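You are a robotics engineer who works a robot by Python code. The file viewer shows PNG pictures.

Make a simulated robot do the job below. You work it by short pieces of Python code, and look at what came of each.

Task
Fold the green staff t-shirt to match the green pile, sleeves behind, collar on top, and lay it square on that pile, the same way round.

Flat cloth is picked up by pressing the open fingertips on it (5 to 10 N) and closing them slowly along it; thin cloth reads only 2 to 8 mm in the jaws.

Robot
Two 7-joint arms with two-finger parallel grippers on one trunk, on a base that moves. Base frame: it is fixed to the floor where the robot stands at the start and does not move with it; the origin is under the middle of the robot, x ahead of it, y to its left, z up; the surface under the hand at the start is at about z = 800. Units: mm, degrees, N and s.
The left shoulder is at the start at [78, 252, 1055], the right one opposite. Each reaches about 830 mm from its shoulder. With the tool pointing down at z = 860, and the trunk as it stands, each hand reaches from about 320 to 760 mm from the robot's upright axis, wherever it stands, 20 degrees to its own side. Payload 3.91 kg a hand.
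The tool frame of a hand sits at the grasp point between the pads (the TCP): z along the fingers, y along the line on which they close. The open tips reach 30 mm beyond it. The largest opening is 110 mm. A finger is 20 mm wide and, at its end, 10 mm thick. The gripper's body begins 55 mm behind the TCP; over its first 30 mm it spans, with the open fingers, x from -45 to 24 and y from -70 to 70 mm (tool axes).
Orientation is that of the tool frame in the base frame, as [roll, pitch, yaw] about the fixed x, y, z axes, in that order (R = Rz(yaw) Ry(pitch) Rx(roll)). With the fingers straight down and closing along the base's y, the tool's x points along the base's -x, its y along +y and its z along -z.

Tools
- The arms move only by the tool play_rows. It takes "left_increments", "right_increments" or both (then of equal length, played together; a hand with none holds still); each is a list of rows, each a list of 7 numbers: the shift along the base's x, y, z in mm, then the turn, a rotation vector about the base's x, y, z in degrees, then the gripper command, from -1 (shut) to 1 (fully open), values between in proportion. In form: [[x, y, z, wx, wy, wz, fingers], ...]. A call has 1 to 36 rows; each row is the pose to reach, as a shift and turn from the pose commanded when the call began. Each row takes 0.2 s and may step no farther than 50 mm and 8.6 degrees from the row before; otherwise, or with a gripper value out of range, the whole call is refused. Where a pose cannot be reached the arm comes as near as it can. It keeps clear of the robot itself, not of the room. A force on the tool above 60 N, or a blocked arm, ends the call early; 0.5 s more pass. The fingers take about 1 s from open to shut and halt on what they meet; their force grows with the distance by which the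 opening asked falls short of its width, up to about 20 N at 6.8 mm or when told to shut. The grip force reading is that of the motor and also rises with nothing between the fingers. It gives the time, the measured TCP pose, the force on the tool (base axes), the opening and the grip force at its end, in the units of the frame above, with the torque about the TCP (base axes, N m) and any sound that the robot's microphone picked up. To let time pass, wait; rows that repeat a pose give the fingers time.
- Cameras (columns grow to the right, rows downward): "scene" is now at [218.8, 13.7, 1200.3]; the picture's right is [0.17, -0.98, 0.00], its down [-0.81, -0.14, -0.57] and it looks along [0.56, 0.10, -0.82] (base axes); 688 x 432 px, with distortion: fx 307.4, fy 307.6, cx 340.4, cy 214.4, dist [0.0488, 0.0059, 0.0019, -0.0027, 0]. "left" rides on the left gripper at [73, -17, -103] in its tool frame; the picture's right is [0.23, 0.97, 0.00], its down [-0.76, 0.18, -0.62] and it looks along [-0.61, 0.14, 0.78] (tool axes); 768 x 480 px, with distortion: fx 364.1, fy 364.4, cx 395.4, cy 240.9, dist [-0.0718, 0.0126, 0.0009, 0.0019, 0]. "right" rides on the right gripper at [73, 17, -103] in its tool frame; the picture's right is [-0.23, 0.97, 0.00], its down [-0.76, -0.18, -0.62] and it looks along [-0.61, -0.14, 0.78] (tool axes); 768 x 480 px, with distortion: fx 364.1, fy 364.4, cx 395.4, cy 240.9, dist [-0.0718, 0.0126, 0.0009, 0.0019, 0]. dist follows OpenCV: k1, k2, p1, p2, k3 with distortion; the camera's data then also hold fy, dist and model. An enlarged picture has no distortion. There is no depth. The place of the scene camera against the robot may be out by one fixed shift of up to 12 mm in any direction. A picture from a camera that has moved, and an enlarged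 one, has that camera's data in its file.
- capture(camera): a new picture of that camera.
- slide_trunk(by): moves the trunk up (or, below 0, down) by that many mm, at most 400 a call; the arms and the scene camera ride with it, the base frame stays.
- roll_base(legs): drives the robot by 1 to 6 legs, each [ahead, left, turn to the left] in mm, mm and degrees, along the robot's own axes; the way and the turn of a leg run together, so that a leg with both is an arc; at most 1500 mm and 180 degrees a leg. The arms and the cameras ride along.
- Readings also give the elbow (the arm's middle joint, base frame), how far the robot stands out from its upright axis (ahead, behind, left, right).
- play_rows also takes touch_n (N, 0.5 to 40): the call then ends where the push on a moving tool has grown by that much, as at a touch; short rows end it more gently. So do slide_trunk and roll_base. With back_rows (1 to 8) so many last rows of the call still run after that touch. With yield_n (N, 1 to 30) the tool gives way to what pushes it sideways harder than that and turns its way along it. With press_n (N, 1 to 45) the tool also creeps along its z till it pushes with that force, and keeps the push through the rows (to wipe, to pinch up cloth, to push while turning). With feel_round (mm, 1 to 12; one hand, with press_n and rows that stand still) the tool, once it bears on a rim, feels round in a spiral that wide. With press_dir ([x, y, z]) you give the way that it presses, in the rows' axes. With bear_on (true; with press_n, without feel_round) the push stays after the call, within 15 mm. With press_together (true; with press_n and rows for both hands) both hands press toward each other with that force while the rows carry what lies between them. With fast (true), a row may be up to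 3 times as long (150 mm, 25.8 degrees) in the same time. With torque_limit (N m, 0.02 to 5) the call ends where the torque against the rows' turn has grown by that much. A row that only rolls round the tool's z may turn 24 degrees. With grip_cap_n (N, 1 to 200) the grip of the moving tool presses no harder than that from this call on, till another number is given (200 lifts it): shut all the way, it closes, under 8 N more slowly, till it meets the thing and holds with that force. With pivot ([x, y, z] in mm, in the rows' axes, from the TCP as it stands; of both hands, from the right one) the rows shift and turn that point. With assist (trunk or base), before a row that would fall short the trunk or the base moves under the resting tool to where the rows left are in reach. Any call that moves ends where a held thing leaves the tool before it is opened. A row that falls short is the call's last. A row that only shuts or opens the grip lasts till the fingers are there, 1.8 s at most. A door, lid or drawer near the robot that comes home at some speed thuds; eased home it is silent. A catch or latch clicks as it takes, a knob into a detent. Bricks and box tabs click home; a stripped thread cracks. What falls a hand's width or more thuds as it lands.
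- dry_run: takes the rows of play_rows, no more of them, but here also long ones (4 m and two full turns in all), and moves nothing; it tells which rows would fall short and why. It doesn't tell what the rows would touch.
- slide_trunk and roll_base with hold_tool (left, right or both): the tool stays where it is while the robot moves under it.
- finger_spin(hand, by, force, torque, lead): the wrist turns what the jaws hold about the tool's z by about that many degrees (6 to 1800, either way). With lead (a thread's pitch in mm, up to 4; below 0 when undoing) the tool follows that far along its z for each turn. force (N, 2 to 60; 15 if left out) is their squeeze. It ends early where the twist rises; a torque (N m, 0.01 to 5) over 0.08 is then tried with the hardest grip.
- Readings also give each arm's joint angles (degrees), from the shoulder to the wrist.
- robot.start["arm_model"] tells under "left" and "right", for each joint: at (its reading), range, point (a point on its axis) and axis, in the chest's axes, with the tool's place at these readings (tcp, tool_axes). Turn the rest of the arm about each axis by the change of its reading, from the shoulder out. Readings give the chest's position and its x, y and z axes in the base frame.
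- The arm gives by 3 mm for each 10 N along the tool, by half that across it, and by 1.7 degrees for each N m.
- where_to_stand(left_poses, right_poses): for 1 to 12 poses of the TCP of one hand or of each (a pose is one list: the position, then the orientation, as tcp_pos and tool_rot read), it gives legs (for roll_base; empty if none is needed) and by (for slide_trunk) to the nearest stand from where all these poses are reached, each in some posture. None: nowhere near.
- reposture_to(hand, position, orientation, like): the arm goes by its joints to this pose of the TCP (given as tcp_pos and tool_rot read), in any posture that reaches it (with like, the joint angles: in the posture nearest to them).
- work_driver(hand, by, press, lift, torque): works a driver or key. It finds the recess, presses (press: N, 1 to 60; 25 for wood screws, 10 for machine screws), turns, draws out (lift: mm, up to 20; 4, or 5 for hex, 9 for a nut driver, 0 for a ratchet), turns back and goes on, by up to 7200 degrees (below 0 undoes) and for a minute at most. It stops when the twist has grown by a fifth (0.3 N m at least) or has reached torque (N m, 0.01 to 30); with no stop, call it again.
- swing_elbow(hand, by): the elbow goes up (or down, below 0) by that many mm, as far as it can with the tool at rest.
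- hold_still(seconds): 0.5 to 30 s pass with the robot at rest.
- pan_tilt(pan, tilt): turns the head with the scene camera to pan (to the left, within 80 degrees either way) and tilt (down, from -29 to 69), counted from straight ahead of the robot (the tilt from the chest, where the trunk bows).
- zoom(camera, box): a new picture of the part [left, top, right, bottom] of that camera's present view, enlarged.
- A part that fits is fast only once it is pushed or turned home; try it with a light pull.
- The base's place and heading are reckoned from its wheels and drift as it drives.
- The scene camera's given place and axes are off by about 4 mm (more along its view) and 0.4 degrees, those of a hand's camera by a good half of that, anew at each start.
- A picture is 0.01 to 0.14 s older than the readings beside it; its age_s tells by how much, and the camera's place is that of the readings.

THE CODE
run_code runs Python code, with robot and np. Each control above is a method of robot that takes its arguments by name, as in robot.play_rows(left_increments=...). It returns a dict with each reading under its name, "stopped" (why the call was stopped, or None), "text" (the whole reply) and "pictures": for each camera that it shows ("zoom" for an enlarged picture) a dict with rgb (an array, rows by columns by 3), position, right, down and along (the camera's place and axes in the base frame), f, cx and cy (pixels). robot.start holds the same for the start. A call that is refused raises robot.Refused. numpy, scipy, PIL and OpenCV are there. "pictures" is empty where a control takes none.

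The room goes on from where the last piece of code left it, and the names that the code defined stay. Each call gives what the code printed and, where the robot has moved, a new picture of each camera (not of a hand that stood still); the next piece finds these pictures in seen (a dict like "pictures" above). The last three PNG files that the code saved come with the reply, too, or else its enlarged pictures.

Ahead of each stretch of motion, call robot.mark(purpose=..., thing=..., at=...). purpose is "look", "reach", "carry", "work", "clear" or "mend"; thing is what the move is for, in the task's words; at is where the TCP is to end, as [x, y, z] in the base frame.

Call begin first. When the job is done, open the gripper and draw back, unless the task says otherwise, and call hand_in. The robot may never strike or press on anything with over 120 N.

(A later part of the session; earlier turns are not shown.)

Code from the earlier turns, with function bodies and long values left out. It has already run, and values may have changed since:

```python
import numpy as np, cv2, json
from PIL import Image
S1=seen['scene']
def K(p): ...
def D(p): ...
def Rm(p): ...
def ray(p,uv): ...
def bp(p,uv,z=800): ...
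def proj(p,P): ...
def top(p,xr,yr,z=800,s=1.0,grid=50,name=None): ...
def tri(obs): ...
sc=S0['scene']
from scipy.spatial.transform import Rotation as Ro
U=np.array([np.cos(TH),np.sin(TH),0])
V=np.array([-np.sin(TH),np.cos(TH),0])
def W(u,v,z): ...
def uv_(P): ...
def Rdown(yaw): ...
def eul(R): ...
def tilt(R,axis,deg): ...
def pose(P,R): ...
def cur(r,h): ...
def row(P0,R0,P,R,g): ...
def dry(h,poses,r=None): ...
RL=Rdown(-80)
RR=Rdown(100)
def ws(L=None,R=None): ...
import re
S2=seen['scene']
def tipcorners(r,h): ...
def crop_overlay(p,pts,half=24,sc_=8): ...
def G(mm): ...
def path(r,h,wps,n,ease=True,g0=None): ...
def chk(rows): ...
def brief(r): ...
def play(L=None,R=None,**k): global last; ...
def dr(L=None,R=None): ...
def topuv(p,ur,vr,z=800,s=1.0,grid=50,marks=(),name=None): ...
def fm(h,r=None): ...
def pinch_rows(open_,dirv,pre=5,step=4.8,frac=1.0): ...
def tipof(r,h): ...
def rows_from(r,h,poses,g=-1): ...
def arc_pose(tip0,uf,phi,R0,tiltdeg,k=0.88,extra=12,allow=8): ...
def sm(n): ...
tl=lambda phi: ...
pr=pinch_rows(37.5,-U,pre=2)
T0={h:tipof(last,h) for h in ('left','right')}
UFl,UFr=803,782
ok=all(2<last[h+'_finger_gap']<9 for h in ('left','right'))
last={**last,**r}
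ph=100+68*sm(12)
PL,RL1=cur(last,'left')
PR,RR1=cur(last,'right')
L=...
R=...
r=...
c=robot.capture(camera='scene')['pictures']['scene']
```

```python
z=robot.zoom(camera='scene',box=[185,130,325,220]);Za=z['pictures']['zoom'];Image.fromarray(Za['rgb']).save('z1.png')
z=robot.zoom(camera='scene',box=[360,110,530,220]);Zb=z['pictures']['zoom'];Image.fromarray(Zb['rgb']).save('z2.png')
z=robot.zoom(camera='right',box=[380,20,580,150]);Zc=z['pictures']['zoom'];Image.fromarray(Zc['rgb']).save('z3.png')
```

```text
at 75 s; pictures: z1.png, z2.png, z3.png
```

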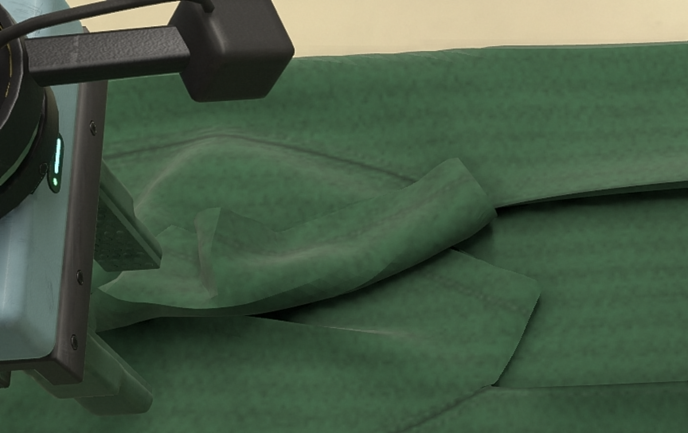

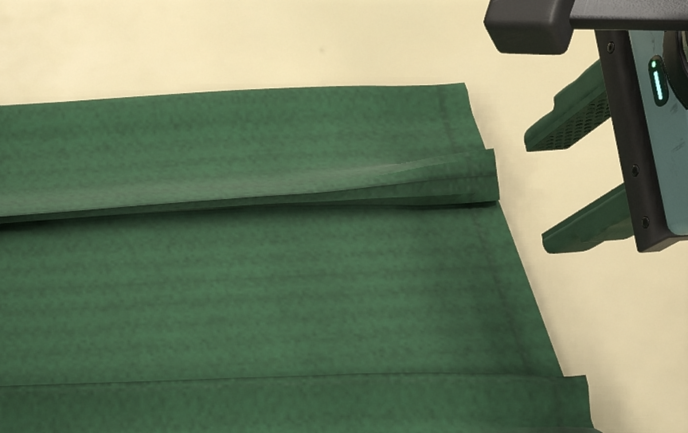

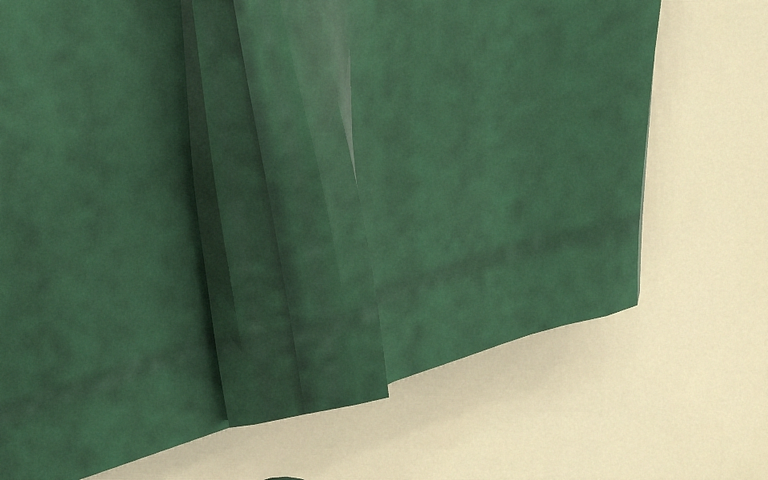

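```python
robot.mark(purpose="mend",thing="green staff t-shirt, curled far cuff and hem edge",at=W(570,95,885).round().tolist())
RSl=Rdown(-150);RSr=Rdown(175)
L=path(last,'left',[(0.7,W(735,150,885),Rdown(-140),55),(1,W(742,143,844),RSl,55)],14)
R=path(last,'right',[(0.7,W(742,-325,880),Rdown(163),50),(1,W(748,-322,839),RSr,50)],14)
if dr(L,R): r=play(L,R)
```

```text
L step (np.float64(18.4), np.float64(7.7))
R step (np.float64(15.5), np.float64(8.3))
every row is in reach
t 78.8 stopped None base [125.5, 0.5, -0.1]
left uvz [741.8 143.6] 843.4 rot [-179.7, 0.1, -150.2] F [0.1, 0.3, 0.3] gap 55.1 gf 0.1 q [114.6, 38.2, -111.6, 79.1, -85.9, 68.3, -109.8]
right uvz [ 748.2 -322. ] 839.8 rot [179.8, 0.1, 174.8] F [-0.4, 0.1, 0.0] gap 48.3 gf 0.1 q [106.8, 12.4, -101.2, 39.5, -85.0, 75.5, -147.8]
>> ["left joints allow a turn about the tool's z of: [60.0, -280.0]", "right joints allow a turn about the tool's z of: [320.0, -20.0]"]
at 79 s; pictures: scene, right, left
```

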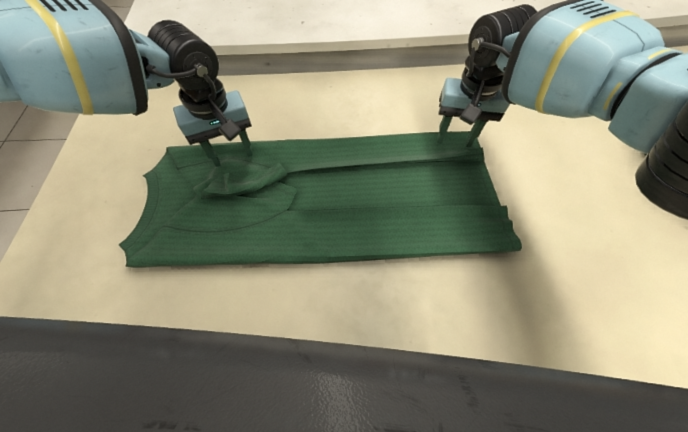

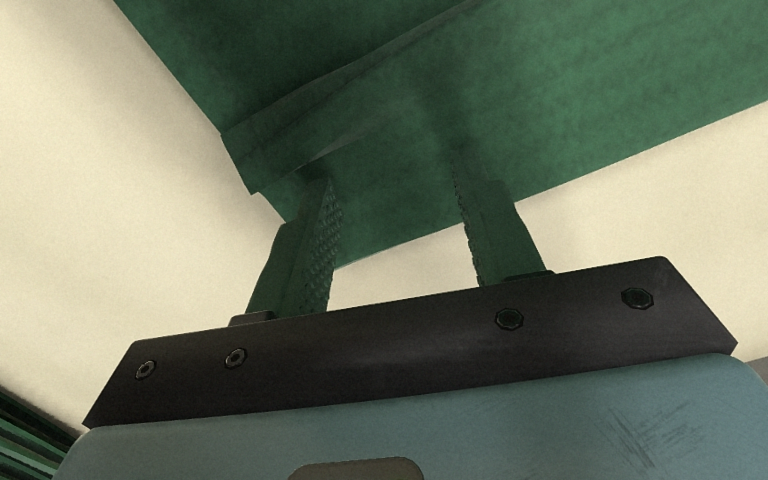

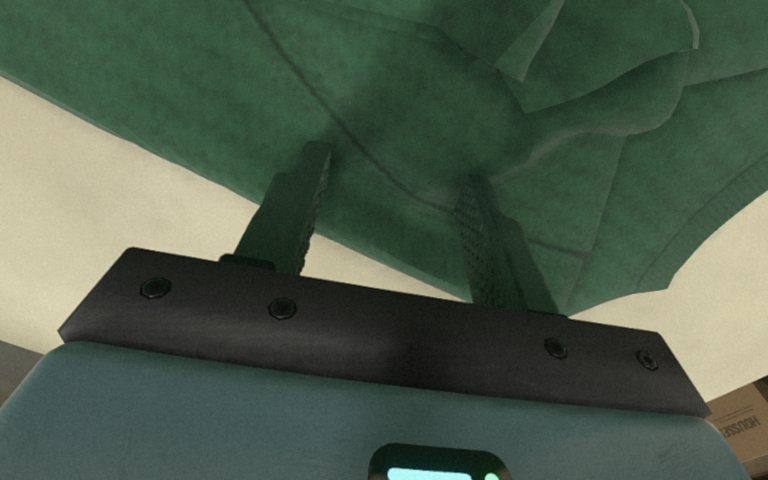

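```python
L=path(last,'left',[(0.3,W(690,138,844),RSl,55),(0.75,W(590,118,845),RSl,55),(1,W(560,120,895),Rdown(-155),50)],20,ease=False)
R=path(last,'right',[(0.55,W(690,-322,839),RSr,48),(0.75,W(665,-322,848),RSr,48),(1,W(630,-315,900),RSr,48)],20,ease=False)
if dr(L,R): r=play(L,R)
c=robot.capture(camera='scene')['pictures']['scene']
topuv(c,(400,900),(-480,420),s=1.3,name='t1.png');
```

```text
L step (np.float64(14.6), np.float64(1.0))
R step (np.float64(16.3), np.float64(0.0))
every row is in reach
t 83.2 stopped None base [125.5, 0.5, -0.1]
left uvz [560.  119.8] 896.3 rot [-180.0, 0.0, -154.7] F [0.4, 0.3, 0.0] gap 51.0 gf 0.1 q [124.2, 49.9, -114.5, 124.5, -95.0, 72.3, -80.5]
right uvz [ 630.1 -314.9] 900.2 rot [-179.8, 0.0, 175.2] F [-0.3, 0.3, 0.0] gap 48.3 gf 0.1 q [116.9, 35.5, -104.3, 89.6, -88.4, 77.0, -121.6]
>> ["left joints allow a turn about the tool's z of: [90.0, -250.0]", "right joints allow a turn about the tool's z of: [290.0, -50.0]"]
at 83 s; pictures: scene, right, left, t1.png
```

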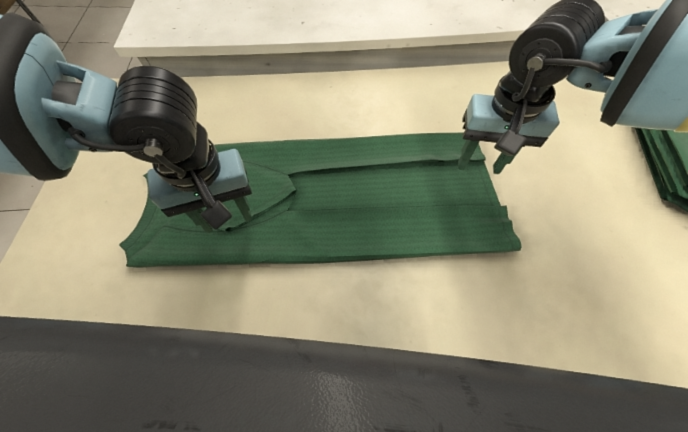

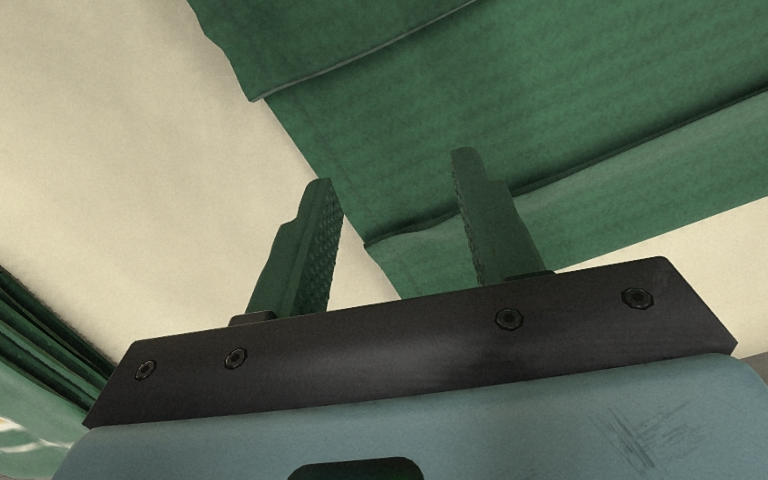

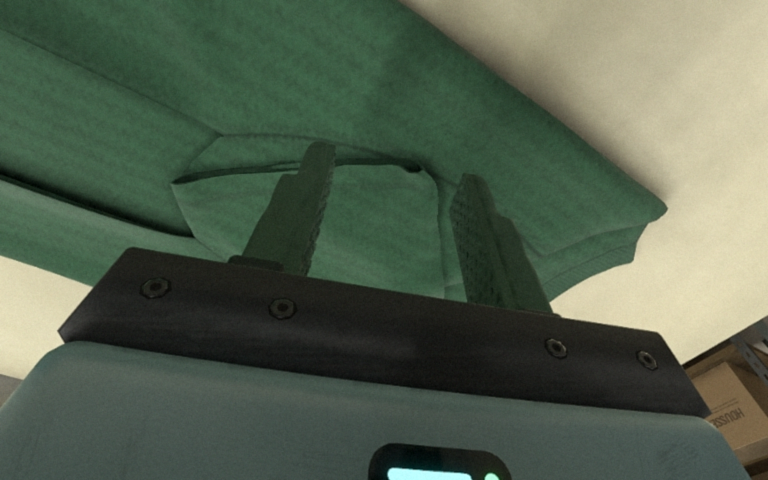

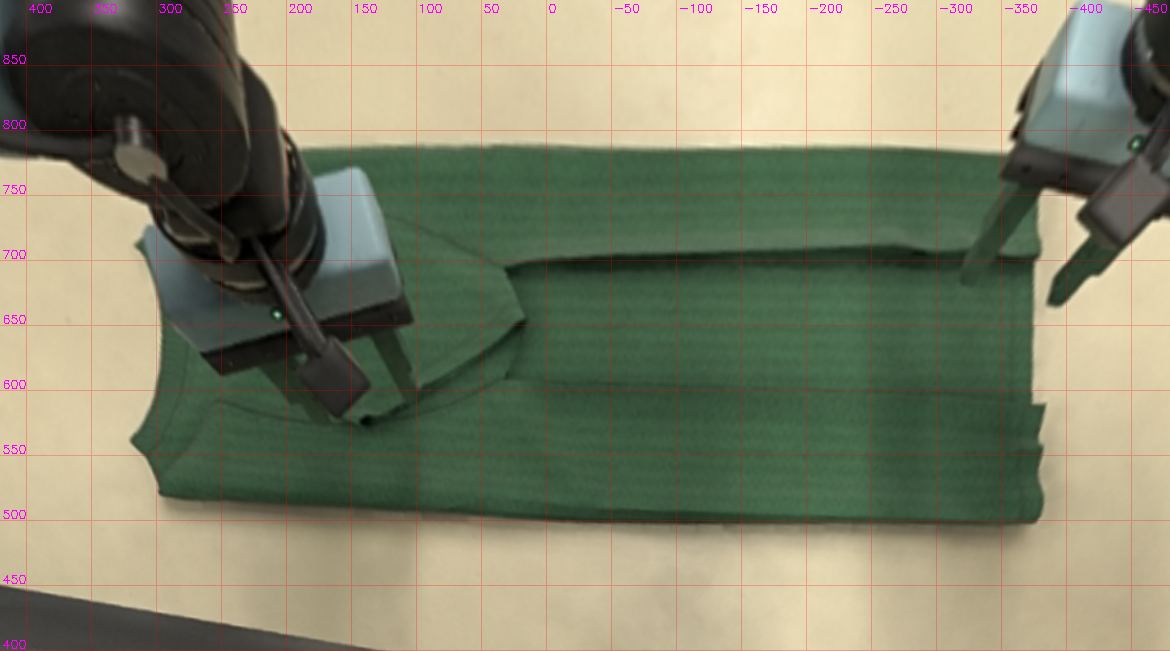

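```python
def base_now():
    b=last['robot x, y, heading']; return np.array([b[0],b[1],0.]),b[2]
def emu(stand,poses):
    """stand=(ub,vb,h rel table); map world poses to what they would be from the present base"""
    B=W(stand[0],stand[1],0); Rb=Ro.from_euler('z',stand[2]+10,degrees=True)
    b0,h0=base_now(); R0=Ro.from_euler('z',h0,degrees=True); T=R0*Rb.inv()
    return [(b0+T.apply(P-B),T*R) for P,R in poses]
def dry2(Lp,Rp):
    return robot.dry_run(left_increments=rows_from(last,'left',Lp),right_increments=rows_from(last,'right',Rp))['text']
HL=Rdown(10);HR=Rdown(190)
def hp(u,v,z,R0,t): 
    R=tilt(R0,U,-t); return W(u,v,z)-R.apply([0,0,30]),R
print(tilt(HR,U,-30).apply([0,0,1])@V)
for h,ub in ((20,165),(30,165),(30,185)):
  for x0 in (-40,20,80):
    vb=-343-x0
    seq=[(-343,860,0),(-343,800,0),(-325,800,0),(-300,900,0),(-270,970,10)]
    t1=dry2(emu((ub,vb,h),[hp(510,v,z,HL,t) for v,z,t in seq]),emu((ub,vb,h),[hp(757,v,z,HR,t) for v,z,t in seq]))
    print(h,ub,x0,t1[:260])
  for x1 in (60,110,160):
    seq=[(-100,900,0),(-70,970,10),(-30,900,25),(0,830,35)]
    t1=dry2(emu((ub,-x1,h),[hp(510,v,z,HL,t) for v,z,t in seq]),emu((ub,-x1,h),[hp(757,v,z,HR,t) for v,z,t in seq]))
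    print('   end',x1,t1[:260])
```

```text
-0.4999999999999999
20 165 -40 every row is in reach
20 165 20 every row is in reach
20 165 80 every row is in reach
   end 60 every row is in reach
   end 110 right hand would fall short: row 4 (row 4: the arm is stretched; short by 15.0 mm and 2.0 degrees; the last pose is in reach with the trunk moved by -50.0 mm; with assist the robot looks for a place from which the rows are in reach)
   end 160 right hand would fall short: row 4 (row 4: the arm would meet the robot's body; short by 65.0 mm and 8.0 degrees; no clear posture reaches the last pose from here; it does with the base 71.0 mm ahead and 71.0 to the left; it does with the tool turned by [14.0,
30 165 -40 left hand would fall short: row 1, 2, 3 (row 1: the arm would meet the robot's body; short by 29.0 mm and 8.0 degrees; another posture of the arm reaches the last pose; with assist the robot looks for a place from which the rows are in reach)
30 165 20 every row is in reach
30 165 80 every row is in reach
   end 60 left hand would fall short: row 1, 2 (row 1: the arm would meet the robot's body; short by 49.0 mm and 14.0 degrees; another posture of the arm reaches the last pose; with assist the robot looks for a place from which the rows are in reach)
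   end 110 every row is in reach
   end 160 right hand would fall short: row 4 (row 4: the arm is stretched; short by 3.0 mm and 0.0 degrees; the last pose is in reach with the trunk moved by -50.0 mm; with assist the robot looks for a place from which the rows are in reach)
30 185 -40 left hand would fall short: row 1, 2, 3 (row 1: the arm would meet the robot's body; short by 36.0 mm and 10.0 degrees; another posture of the arm reaches the last pose; with assist the robot looks for a place from which the rows are in reach)
30 185 20 every row is in reach
30 185 80 every row is in reach
   end 60 left hand would fall short: row 1 (row 1: the arm would meet the robot's body; short by 29.0 mm and 8.0 degrees; another posture of the arm reaches the last pose; with assist the robot looks for a place from which the rows are in reach)
   end 110 every row is in reach
   end 160 every row is in reach
at 83 s; pictures: scene
```

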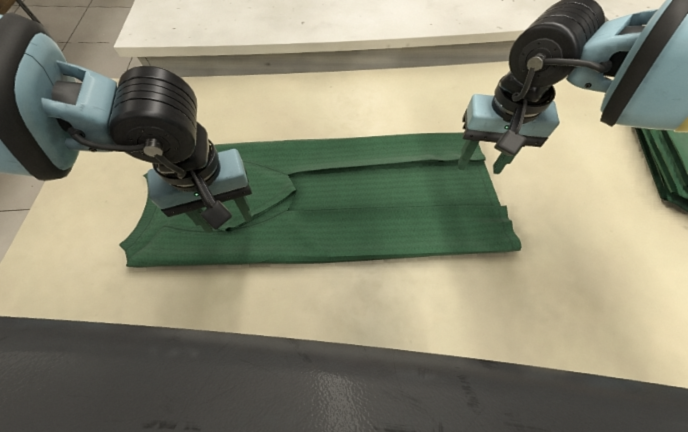

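```python
print('left leg foot',uv_(bp(sc,[(168,413),(193,413)],0)),'right leg foot',uv_(bp(S1,[(440,262)],0)),uv_(bp(S2,[(594,335)],0)))
import time
def stand_of(t):
    m=re.match(r'legs: (.*) by: (.*)',t); legs=eval(m.group(1)); by=eval(m.group(2))
    if legs is None: return None
    b,h=base_now(); b=b.copy()
    for l in legs:
        b+=Ro.from_euler('z',h,degrees=True).apply([l[0],l[1],0]); h+=l[2]
    return (int(round(b@U)),int(round(b@V)),int(round(h-10)),by)
def probe(ub,vb,h):
    B=W(ub,vb,0);Rb=Ro.from_euler('z',h+10,degrees=True)
    Lp=[(B+Rb.apply([x,y,z]),Rb*Rdown(-90)) for x,y,z in ((545,250,900),(200,650,900),(400,250,900))]
    Rp=[(B+Rb.apply([x,y,z]),Rb*Rdown(90)) for x,y,z in ((545,-250,900),(200,-650,900),(400,-250,900))]
    return stand_of(ws(Lp,Rp))
t0=time.time()
for h in (20,35):
    for vb in (0,75,150,225):
        print(h,vb,[probe(ub,vb,h) for ub in (150,200)])
for h in (-10,-25):
    for vb in (-600,-675,-750,-825):
        print(h,vb,[probe(ub,vb,h) for ub in (150,220)])
print(time.time()-t0)
```

```text
left leg foot [[277.38319952 524.3323571 ]
 [274.92940088 446.06477291]] right leg foot [[  264.34369286 -1010.09160338]] [[  274.31229695 -1008.6547011 ]]
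20 0 [(198, -34, 5, 0.0), (198, -34, 20, 0.0)]
20 75 [(137, 53, 20, 0.0), (211, 39, 20, 0.0)]
20 150 [(150, 126, 20, 0.0), (224, 113, 20, 0.0)]
20 225 [(224, 113, 20, 0.0), (224, 113, 20, 0.0)]
35 0 [(137, 53, 20, 0.0), (137, 53, 20, -100.0)]
35 75 [(211, 39, 20, 0.0), (211, 39, 20, 0.0)]
35 150 [(224, 113, 20, 0.0), (224, 113, 20, 0.0)]
35 225 [(89, 213, 20, -100.0), None]
-10 -600 [(179, -564, -10, 0.0), (253, -578, -10, 0.0)]
-10 -675 [(253, -578, -10, 0.0), (253, -578, -10, 0.0)]
-10 -750 [(240, -651, -10, 0.0), (240, -651, -10, 0.0)]
-10 -825 [(166, -638, -10, -100.0), (240, -651, -10, 0.0)]
-25 -600 [(179, -564, -25, 0.0), (253, -578, -10, 0.0)]
-25 -675 [(166, -638, -25, 0.0), (240, -651, -25, 0.0)]
-25 -750 [(240, -651, -25, 0.0), (240, -651, -25, 0.0)]
-25 -825 [(79, -699, -25, -100.0), (240, -651, -25, 0.0)]
3.2267956733703613
at 83 s; pictures: scene
```

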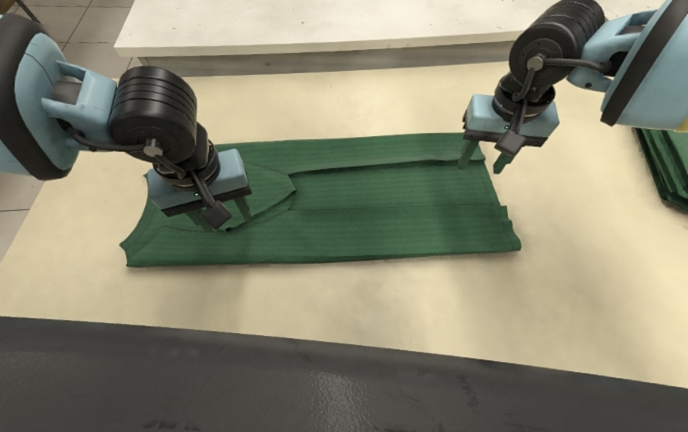

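```python
for h,ub in ((20,195),(23,195),(25,200)):
  for x0 in (-50,-20,10):
    vb=-343-x0
    seq=[(-343,860,0),(-343,800,0),(-325,800,0),(-300,900,0),(-260,970,8)]
    t1=dry2(emu((ub,vb,h),[hp(510,v,z,HL,t) for v,z,t in seq]),emu((ub,vb,h),[hp(757,v,z,HR,t) for v,z,t in seq]))
    print(h,ub,x0,t1[:160])
  for x1,tt in ((126,30),(140,30),(126,38)):
    seq=[(-75,970,8),(-30,900,20),(0,830,tt)]
    t1=dry2(emu((ub,-x1,h),[hp(510,v,z,HL,t) for v,z,t in seq]),emu((ub,-x1,h),[hp(757,v,z,HR,t) for v,z,t in seq]))
    print('   end',x1,tt,t1[:160])
```

```text
20 195 -50 every row is in reach
20 195 -20 every row is in reach
20 195 10 every row is in reach
   end 126 30 every row is in reach
   end 140 30 right hand would fall short: row 3 (row 3: the arm would meet the robot's body; short by 4.0 mm and 0.0 degrees; the last pose is in reach with the trunk moved 
   end 126 38 right hand would fall short: row 3 (row 3: the arm would meet the robot's body; short by 15.0 mm and 3.0 degrees; the last pose is in reach with the trunk moved
23 195 -50 every row is in reach
23 195 -20 every row is in reach
23 195 10 every row is in reach
   end 126 30 every row is in reach
   end 140 30 every row is in reach
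   end 126 38 every row is in reach
25 200 -50 left hand would fall short: row 1 (row 1: the arm would meet the robot's body; short by 16.0 mm and 5.0 degrees; another posture of the arm reaches the last pos
25 200 -20 every row is in reach
25 200 10 every row is in reach
   end 126 30 every row is in reach
   end 140 30 every row is in reach
   end 126 38 every row is in reach
at 83 s; pictures: scene
```

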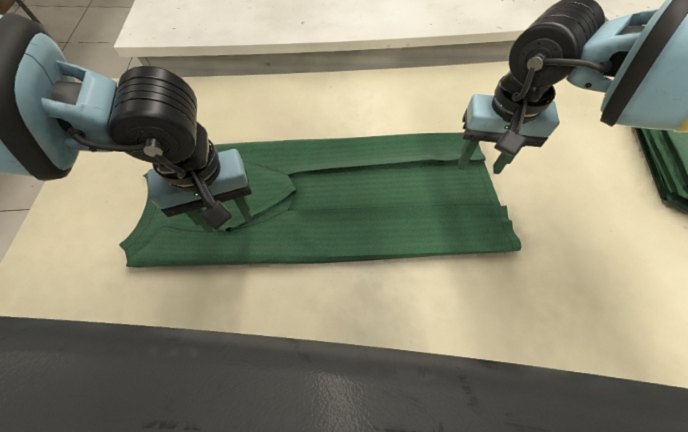

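```python
def goto(ub,vb,h,**k):
    global last
    b,h0=base_now(); d=Ro.from_euler('z',-h0,degrees=True).apply(W(ub,vb,0)-b); th=np.radians(h+10-h0)
    if abs(th)>1e-2:
        d=Ro.from_euler('z',-th/2).apply(d)*(th/2)/np.sin(th/2)
    leg=[round(float(d[0]),1),round(float(d[1]),1),round(float(np.degrees(th)),1)]; print('leg',leg)
    r=robot.roll_base(legs=[leg],**k); last={**last,**r}; brief(r)
    b,h0=base_now(); print('base uv',uv_(b).round(1),h0-10); return r
robot.mark(purpose="reach",thing="green staff t-shirt, hem corners",at=W(510,-343,885).round().tolist())
r=goto(195,-320,23)
PL,R_=cur(last,'left'); print(R_.as_euler('xyz',degrees=True))
L=path(last,'left',[(0.5,W(520,-150,915),Rdown(-55),44),(1,W(510,-343,885),HL,38)],22)
R=path(last,'right',[(1,W(757,-343,885),HR,38)],22)
if r['stopped'] is None and dr(L,R): r=play(L,R)
```

```text
leg [37.8, -309.1, 33.1]
t 86.8 stopped None base [250.4, -272.2, 33.0]
left uvz [484.8  41.6] 895.7 rot [179.9, -0.1, -121.8] F [0.0, 0.2, -0.1] gap 51.0 gf 0.1 q [124.1, 50.0, -114.6, 124.4, -94.9, 72.3, -80.6]
right uvz [ 780.3 -285.4] 899.7 rot [-179.8, -0.1, -151.9] F [-0.2, 0.0, 0.0] gap 48.3 gf 0.1 q [116.8, 35.4, -104.3, 89.5, -88.3, 77.1, -121.7]
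base uv [ 199.3 -311.5] 23.0
[ 1.799e+02 -1.000e-01 -1.218e+02]
L step (np.float64(21.7), np.float64(7.6))
R step (np.float64(3.6), np.float64(1.0))
every row is in reach
t 91.5 stopped None base [250.5, -272.4, 33.0]
left uvz [ 510.  -343.2] 884.8 rot [-179.8, 0.0, 10.3] F [-0.1, 0.3, 0.1] gap 38.9 gf 0.2 q [114.4, -15.2, -103.7, 98.8, -92.5, 76.8, 91.9]
right uvz [ 757.1 -342.8] 884.4 rot [180.0, 0.0, -169.7] F [-0.2, 0.1, -0.1] gap 39.3 gf 0.0 q [116.0, 45.7, -105.7, 101.0, -92.0, 75.3, -102.1]
>> ["left joints allow a turn about the tool's z of: [180.0, -80.0]", "right joints allow a turn about the tool's z of: [270.0, -70.0]"]
at 91 s; pictures: scene, right, left
```

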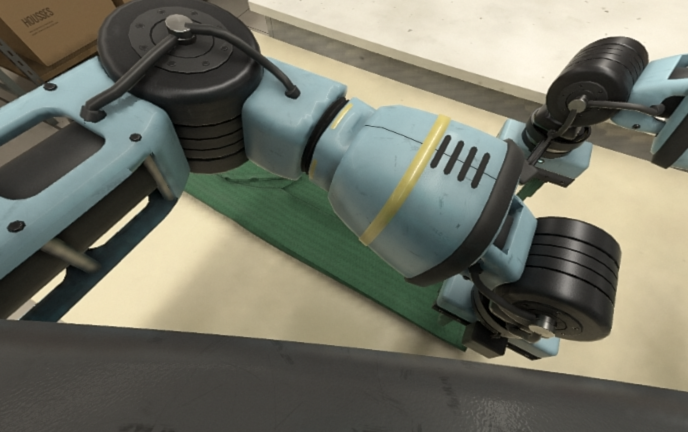

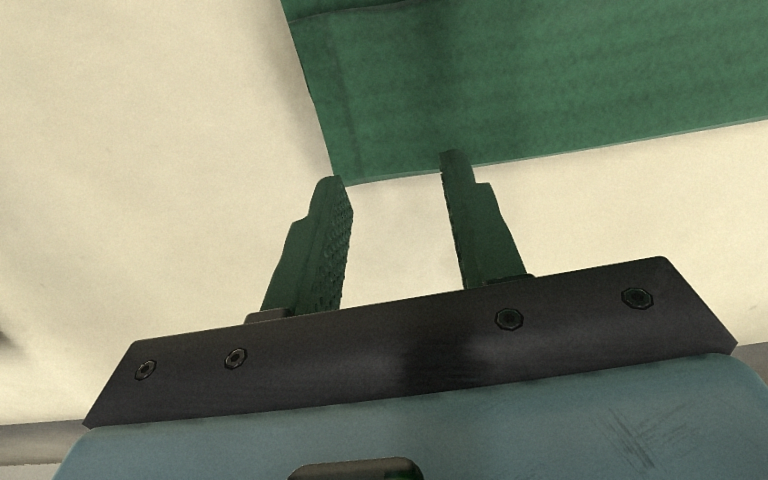

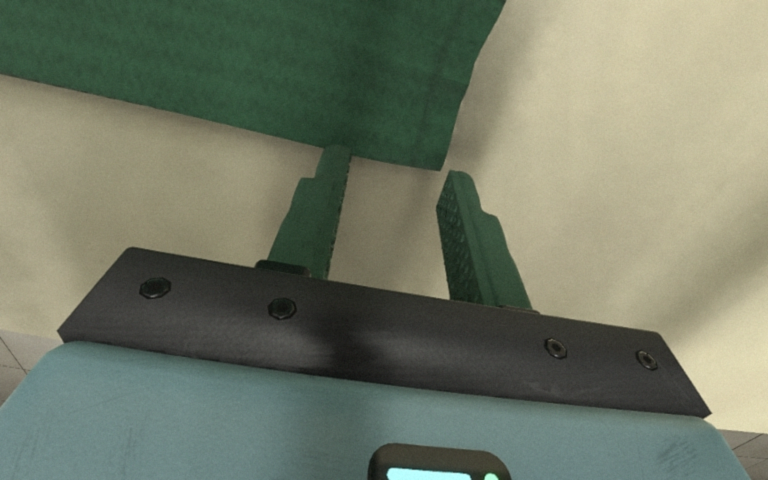

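```python
A=dict(seen)
a=topuv(A['left'],(420,620),(-430,-190),s=2.5,z=806,grid=20,marks=fm('left'))
b=topuv(A['right'],(650,850),(-430,-190),s=2.5,z=806,grid=20,marks=fm('right'))
Image.fromarray(np.hstack([a,b])).save('t1.png')
topuv(A['scene'],(400,900),(-480,420),s=1.3,name='t2.png');
```

```text
at 91 s; pictures: t1.png, t2.png
```

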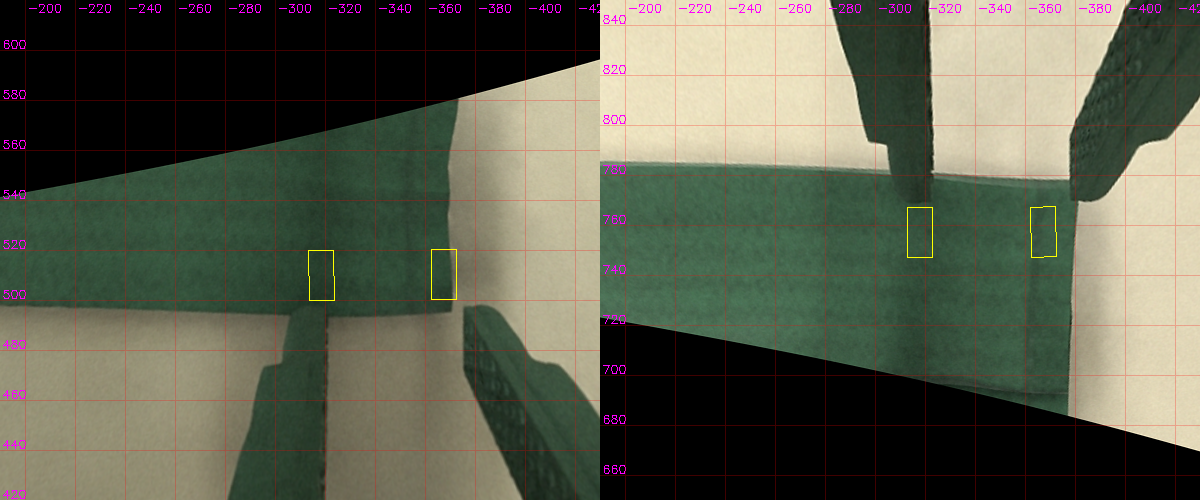

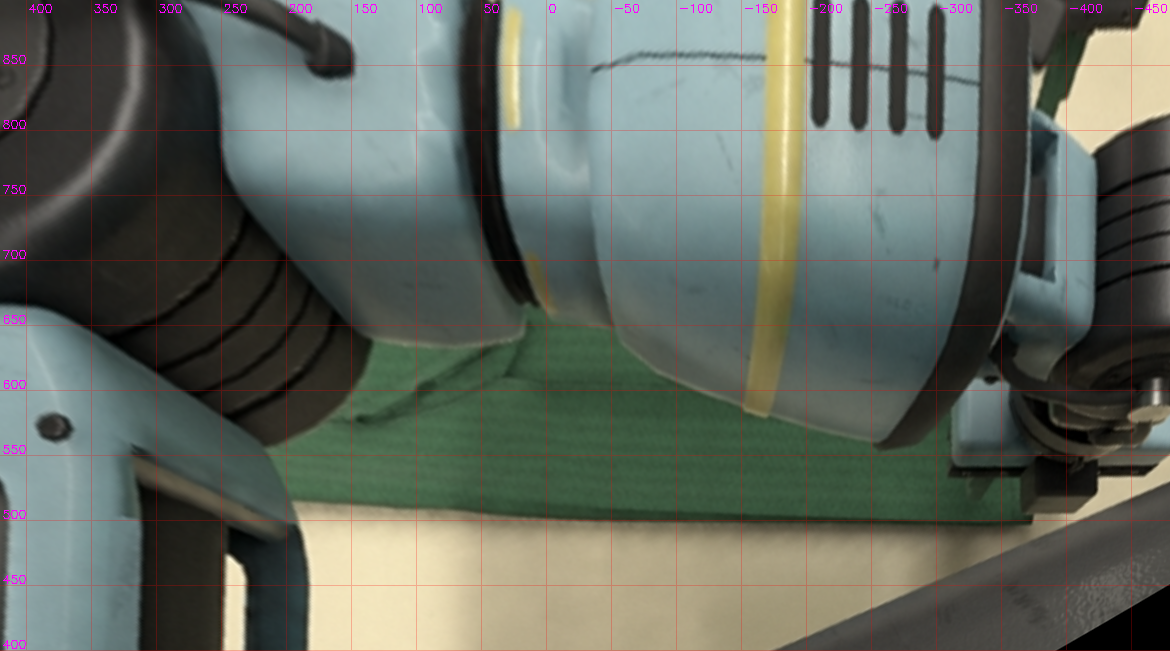

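```python
robot.mark(purpose="reach",thing="green staff t-shirt, hem corners",at=W(508,-320,833).round().tolist())
L=path(last,'left',[(1,W(508,-338,842),HL,42)],5)
R=path(last,'right',[(1,W(764,-346,839),HR,42)],5)
if dr(L,R):
    r=play(L,R)
    still=[[0,0,0,0,0,0,G(42)]]*5
    r=play(still,still,press_n=8)
    pr=pinch_rows(42,V,pre=2)
    r=play(pr,pr,press_n=8)
```

```text
L step (np.float64(10.7), np.float64(0.1))
R step (np.float64(11.4), np.float64(0.1))
every row is in reach
t 93.0 stopped None base [250.5, -272.4, 33.0]
left uvz [ 508.  -337.4] 842.2 rot [179.7, -0.1, 9.7] F [-0.2, 0.2, 0.4] gap 42.0 gf 0.1 q [110.5, -14.9, -108.5, 97.9, -97.0, 73.1, 91.6]
right uvz [ 763.6 -346.5] 839.6 rot [180.0, -0.1, -170.3] F [-0.2, 0.0, 0.1] gap 39.3 gf 0.0 q [111.2, 44.6, -106.8, 97.2, -95.1, 71.2, -103.2]
>> ["left joints allow a turn about the tool's z of: [90.0, -80.0]", "right joints allow a turn about the tool's z of: [270.0, -70.0]"]
t 94.6 stopped None base [250.5, -272.3, 33.0]
left uvz [ 507.5 -337.7] 832.9 rot [179.7, -0.3, 9.8] F [0.1, 1.5, 6.8] gap 41.8 gf 0.1 q [109.6, -15.2, -109.6, 97.2, -97.9, 72.5, 91.6]
right uvz [ 764.1 -345.1] 830.9 rot [-179.9, 0.1, -170.2] F [0.3, 0.1, 7.2] gap 41.8 gf 0.0 q [110.2, 44.0, -107.0, 96.5, -96.0, 70.4, -103.1]
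>> ["left joints allow a turn about the tool's z of: [80.0, -80.0]", "right joints allow a turn about the tool's z of: [270.0, -70.0]"]
t 97.8 stopped None base [250.5, -272.3, 33.0]
left uvz [ 507.7 -319.4] 833.0 rot [179.5, -0.5, 9.7] F [0.3, 0.2, 7.6] gap 4.6 gf 19.4 q [110.1, -12.0, -109.9, 100.2, -98.7, 71.9, 91.5]
right uvz [ 764.5 -327.5] 831.4 rot [-179.8, 0.2, -170.2] F [-0.5, -1.8, 8.3] gap 8.5 gf 13.3 q [109.9, 41.1, -106.4, 94.4, -95.7, 70.9, -102.2]
>> ["left joints allow a turn about the tool's z of: [260.0, -80.0]", "right joints allow a turn about the tool's z of: [270.0, -70.0]"]
at 98 s; pictures: scene, right, left
```

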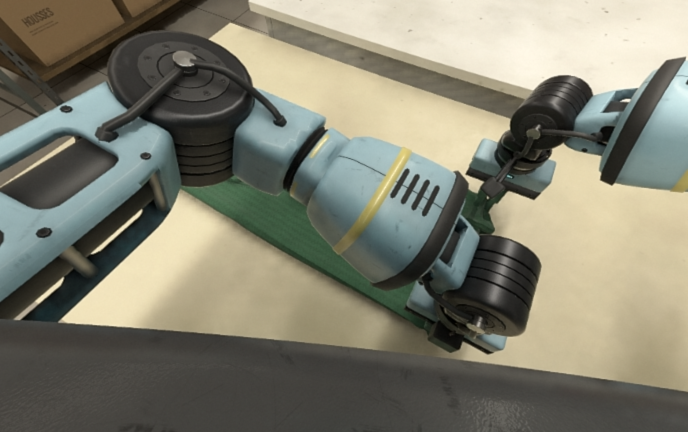

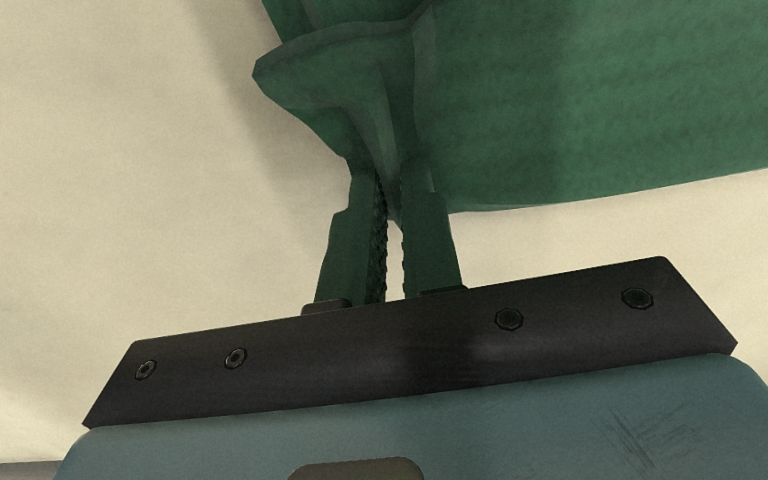

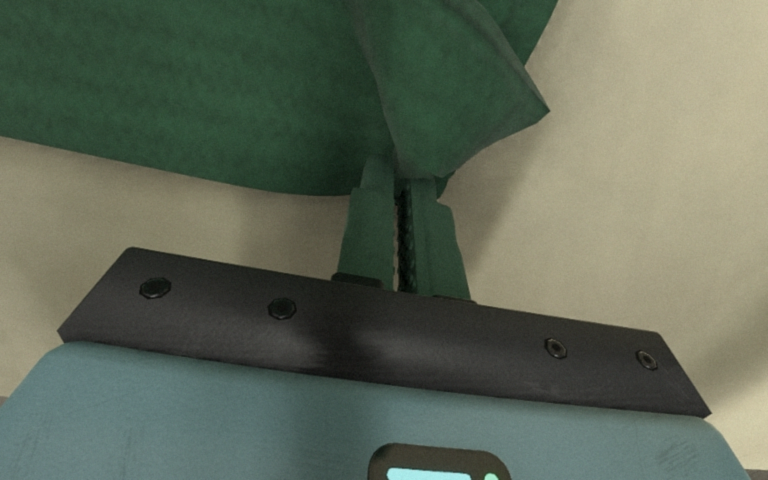

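```python
z=robot.zoom(camera='left',box=[280,0,600,230]);Image.fromarray(np.clip(z['pictures']['zoom']['rgb']*1.8,0,255).astype(np.uint8)).save('z1.png')
z=robot.zoom(camera='right',box=[220,0,540,240]);Image.fromarray(np.clip(z['pictures']['zoom']['rgb']*1.6,0,255).astype(np.uint8)).save('z2.png')
z=robot.zoom(camera='scene',box=[380,180,540,360]);Image.fromarray(np.clip(z['pictures']['zoom']['rgb']*1.3,0,255).astype(np.uint8)).save('z3.png')
print(z['text'])
```

```text
2.43 times; it has an f, cx and cy of its own
at 98 s; pictures: z1.png, z2.png, z3.png
```

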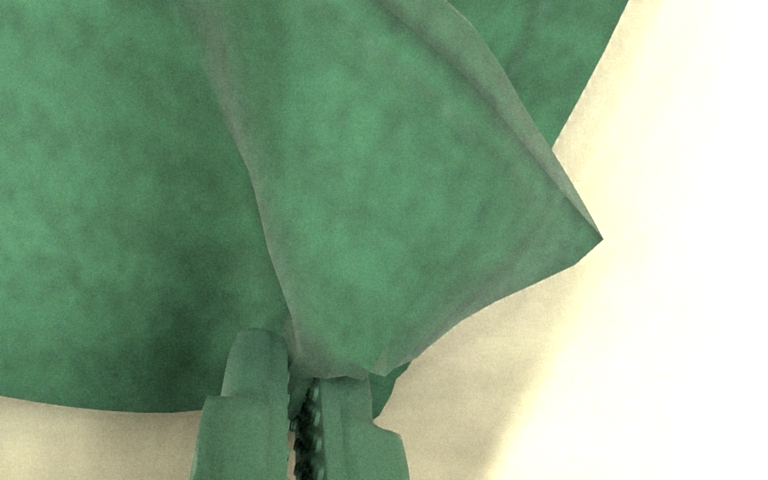

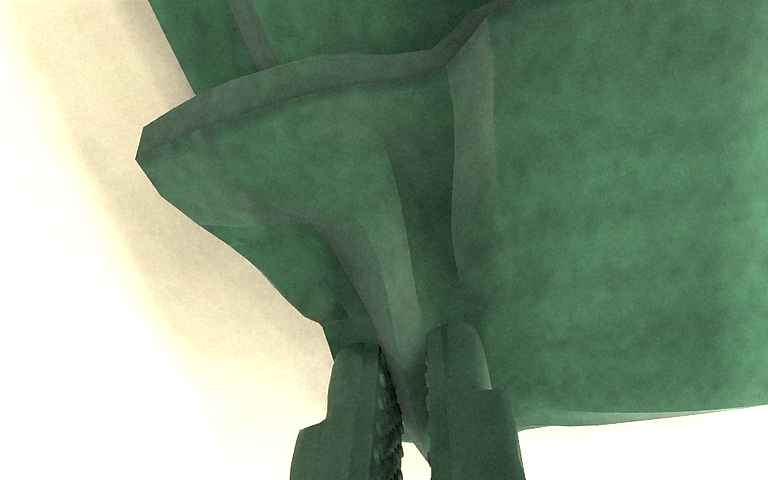

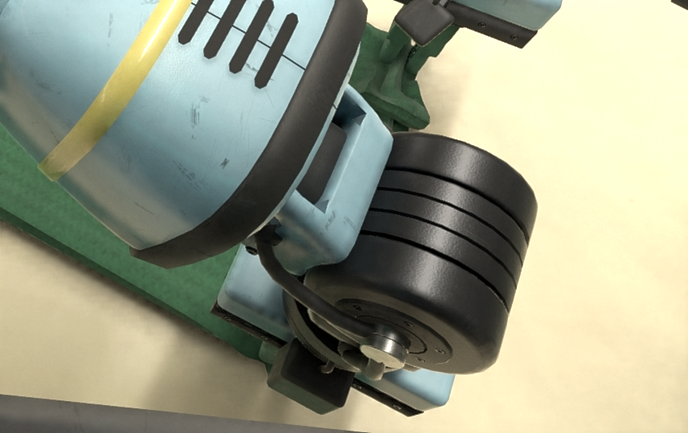

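```python
T0={h:tipof(last,h) for h in ('left','right')}
robot.mark(purpose="work",thing="green staff t-shirt, fold the hem up to the collar",at=hp(508,251,835,HL,32)[0].round().tolist())
def tp(h,s,R0):
    u0,v0=uv_(T0[h]); return hp(u0,v0+68*s**1.8,T0[h][2]+160*np.sin(s*np.pi/2*0.8)/np.sin(np.pi/2*0.8),R0,8*s*s)
L=rows_from(last,'left',[tp('left',s,HL) for s in sm(12)])
R=rows_from(last,'right',[tp('right',s,HR) for s in sm(12)])
if dr(L,R): r=play(L,R)
```

```text
L step (np.float64(20.0), np.float64(1.1))
R step (np.float64(20.0), np.float64(1.1))
every row is in reach
t 100.6 stopped None base [250.5, -272.3, 33.0]
left uvz [ 508.4 -246.4] 989.4 rot [172.1, 0.5, 10.1] F [0.1, 0.4, -0.4] gap 4.4 gf 20.1 q [120.9, 7.7, -91.3, 116.0, -83.7, 79.1, 85.4]
right uvz [ 763.9 -254.3] 988.1 rot [-172.2, -0.1, -170.0] F [-0.3, 0.1, -0.1] gap 8.2 gf 13.1 q [124.0, 27.8, -100.3, 85.9, -82.8, 92.4, -100.2]
>> ["left joints allow a turn about the tool's z of: [250.0, -90.0]", "right joints allow a turn about the tool's z of: [280.0, -70.0]"]
at 101 s; pictures: scene, right, left
```

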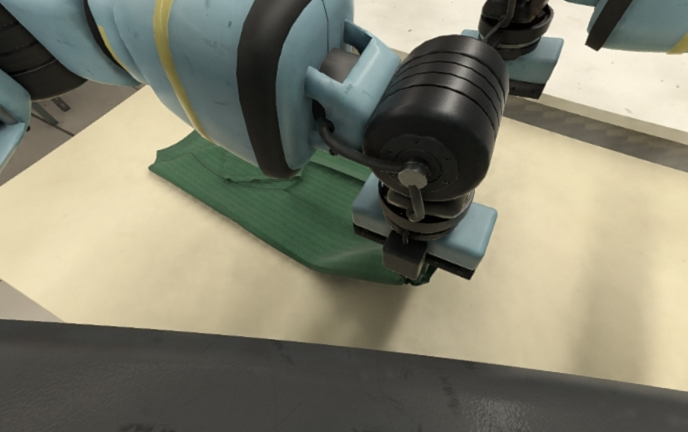

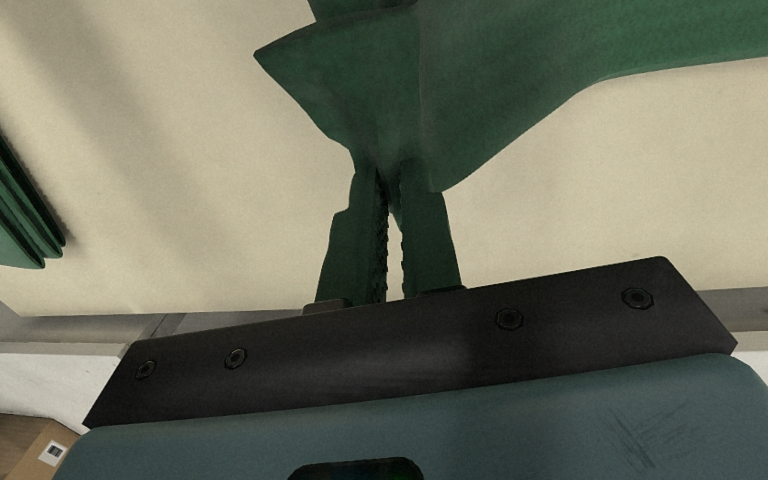

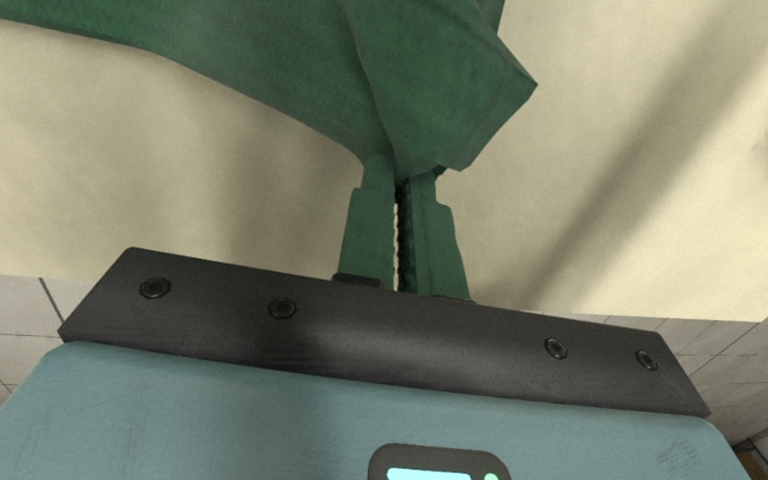

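```python
r=goto(200,110,23)
A=robot.capture(camera='scene')['pictures']['scene']
topuv(A,(400,900),(-300,420),s=1.3,name='t2.png');
```

```text
leg [165.3, 387.9, 0.0]
t 105.6 stopped None base [180.2, 139.5, 32.1]
left uvz [513.5 169. ] 989.3 rot [172.2, 0.5, 9.5] F [-0.1, 0.0, 0.0] gap 4.4 gf 19.9 q [120.9, 7.6, -91.3, 116.0, -83.8, 79.2, 85.4]
right uvz [768.8 158.3] 987.5 rot [-172.3, -0.1, -170.5] F [-0.5, 0.2, -0.1] gap 8.2 gf 12.9 q [123.9, 27.9, -100.3, 86.2, -82.8, 92.3, -100.1]
base uv [201.7 106.1] 22.1
at 106 s; pictures: scene, right, left, t2.png
```

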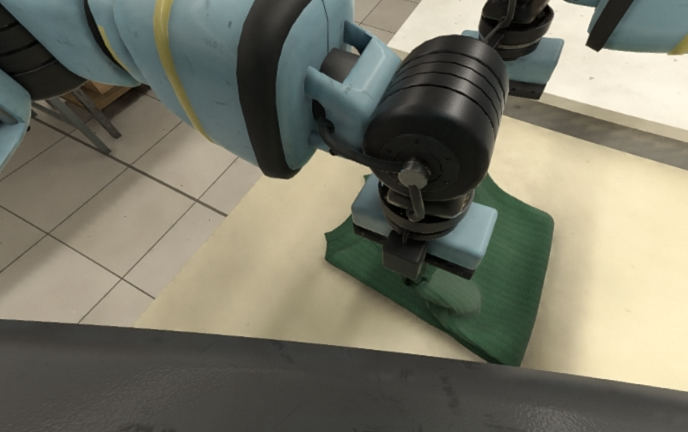

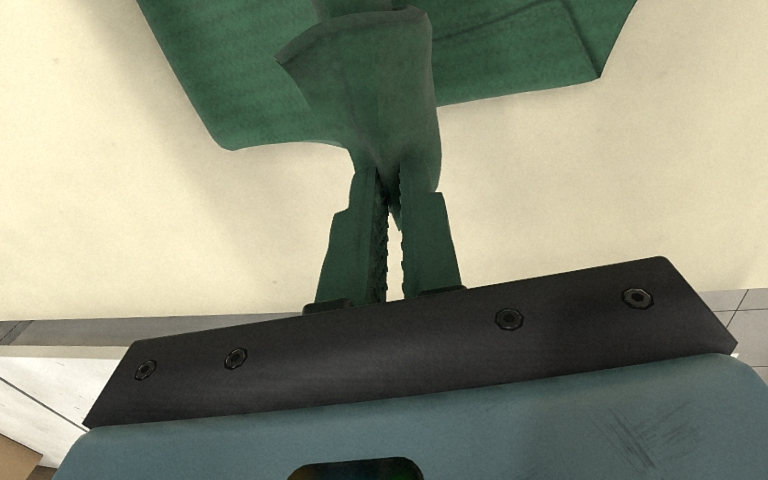

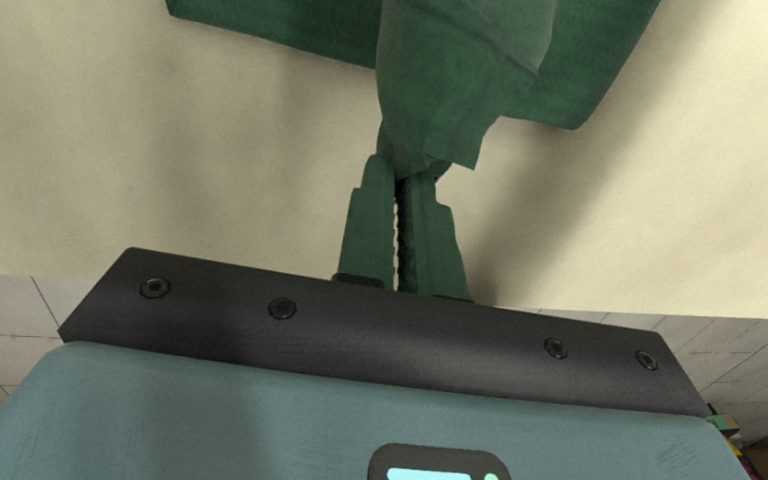

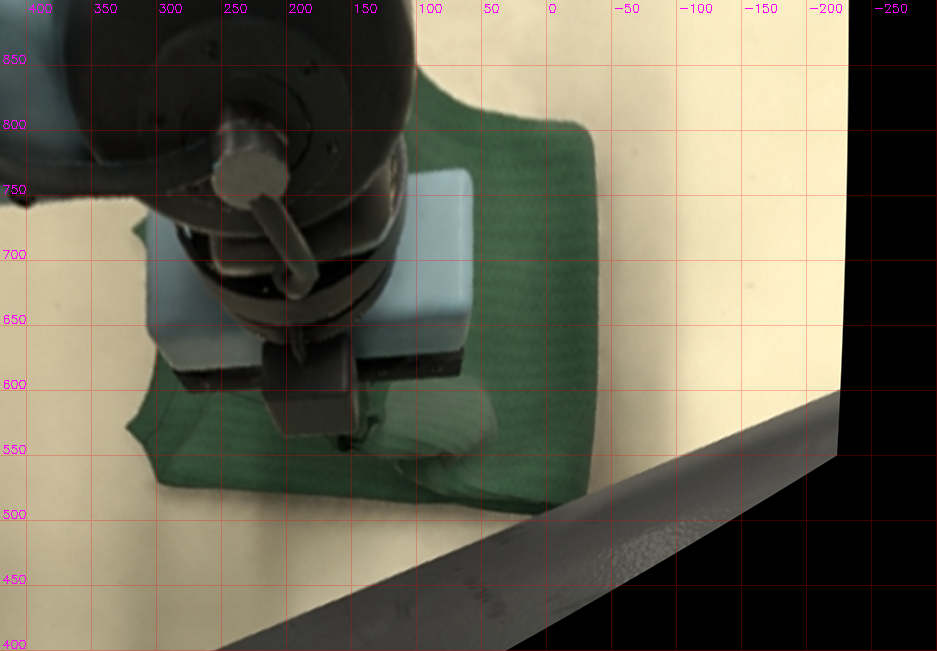

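```python
A=dict(seen)
print('L cam: shoulder',uv_(bp(A['left'],[(171,15)],806)).round(),'fold',uv_(bp(A['left'],[(575,129)],812)).round())
print('R cam: shoulder',uv_(bp(A['right'],[(600,77)],806)).round(),'fold',uv_(bp(A['right'],[(226,150)],812)).round())
print('scene: shoulderN',uv_(bp(A['scene'],[(326,262)],806)).round(),'tips',uv_(bp(A['scene'],[(324,233)],803)).round(),'foldF',uv_(bp(A['scene'],[(553,219)],820)).round(),'foldN',uv_(bp(A['scene'],[(519,365)],812)).round())
for h in ('left','right'): t=tipof(last,h); print(h,uv_(t),t[2])
print('pile far-left corner (earlier right cam not kept)')
```

```text
L cam: shoulder [[529. 301.]] fold [[504. -18.]]
R cam: shoulder [[791. 278.]] fold [[790. -29.]]
scene: shoulderN [[523. 292.]] tips [[570. 323.]] foldF [[780. -25.]] foldN [[518. -25.]]
left [513.25199393 164.92182112] 959.578696525115
right [768.6825564  154.29067359] 957.7705492891553
pile far-left corner (earlier right cam not kept)
at 106 s; pictures: none, as the robot has not moved
```

```python
T1={h:tipof(last,h) for h in ('left','right')}
def tp2(h,s,R0,u1,v1,z1,t1):
    u0,v0=uv_(T1[h]); z0=T1[h][2]
    return hp(u0+(u1-u0)*s,v0+(v1-v0)*(1-(1-s)**1.7),z0+(z1-z0)*s**1.15,R0,8+(t1-8)*s)
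for t1 in (35,30,25,20):
    L=rows_from(last,'left',[tp2('left',s,HL,519,250,830,t1) for s in sm(12)])
    R=rows_from(last,'right',[tp2('right',s,HR,775,242,828,t1) for s in sm(12)])
    if dr(L,R): print(t1); r=play(L,R); break
A=robot.capture(camera='scene')['pictures']['scene']
topuv(A,(400,900),(-300,420),s=1.3,name='t2.png');
```

```text
L step (np.float64(18.1), np.float64(2.8))
R step (np.float64(18.3), np.float64(2.8))
right hand would fall short: row 11, 12 (row 11: the arm is stretched; short by 7.0 mm and 1.0 degrees; the last pose is in reach with the trunk moved by -50.0 mm; with assist the robot looks for a place from which the rows are in reach)
L step (np.float64(17.9), np.float64(2.3))
R step (np.float64(18.1), np.float64(2.3))
every row is in reach
30
t 108.5 stopped None base [180.2, 139.6, 32.1]
left uvz [519.4 265.1] 856.3 rot [150.1, 0.0, 10.3] F [-0.3, -0.2, -0.2] gap 4.2 gf 20.1 q [99.2, 34.7, -97.4, 118.1, -93.9, 55.7, 58.0]
right uvz [774.5 257. ] 854.1 rot [-150.0, 0.3, -170.0] F [-0.8, 0.6, 0.4] gap 7.7 gf 11.9 q [106.1, -13.7, -112.1, 24.7, -90.1, 100.1, -118.9]
>> ["left joints allow a turn about the tool's z of: [230.0, -110.0]", "right joints allow a turn about the tool's z of: [290.0, -50.0]"]
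at 109 s; pictures: scene, right, left, t2.png
```

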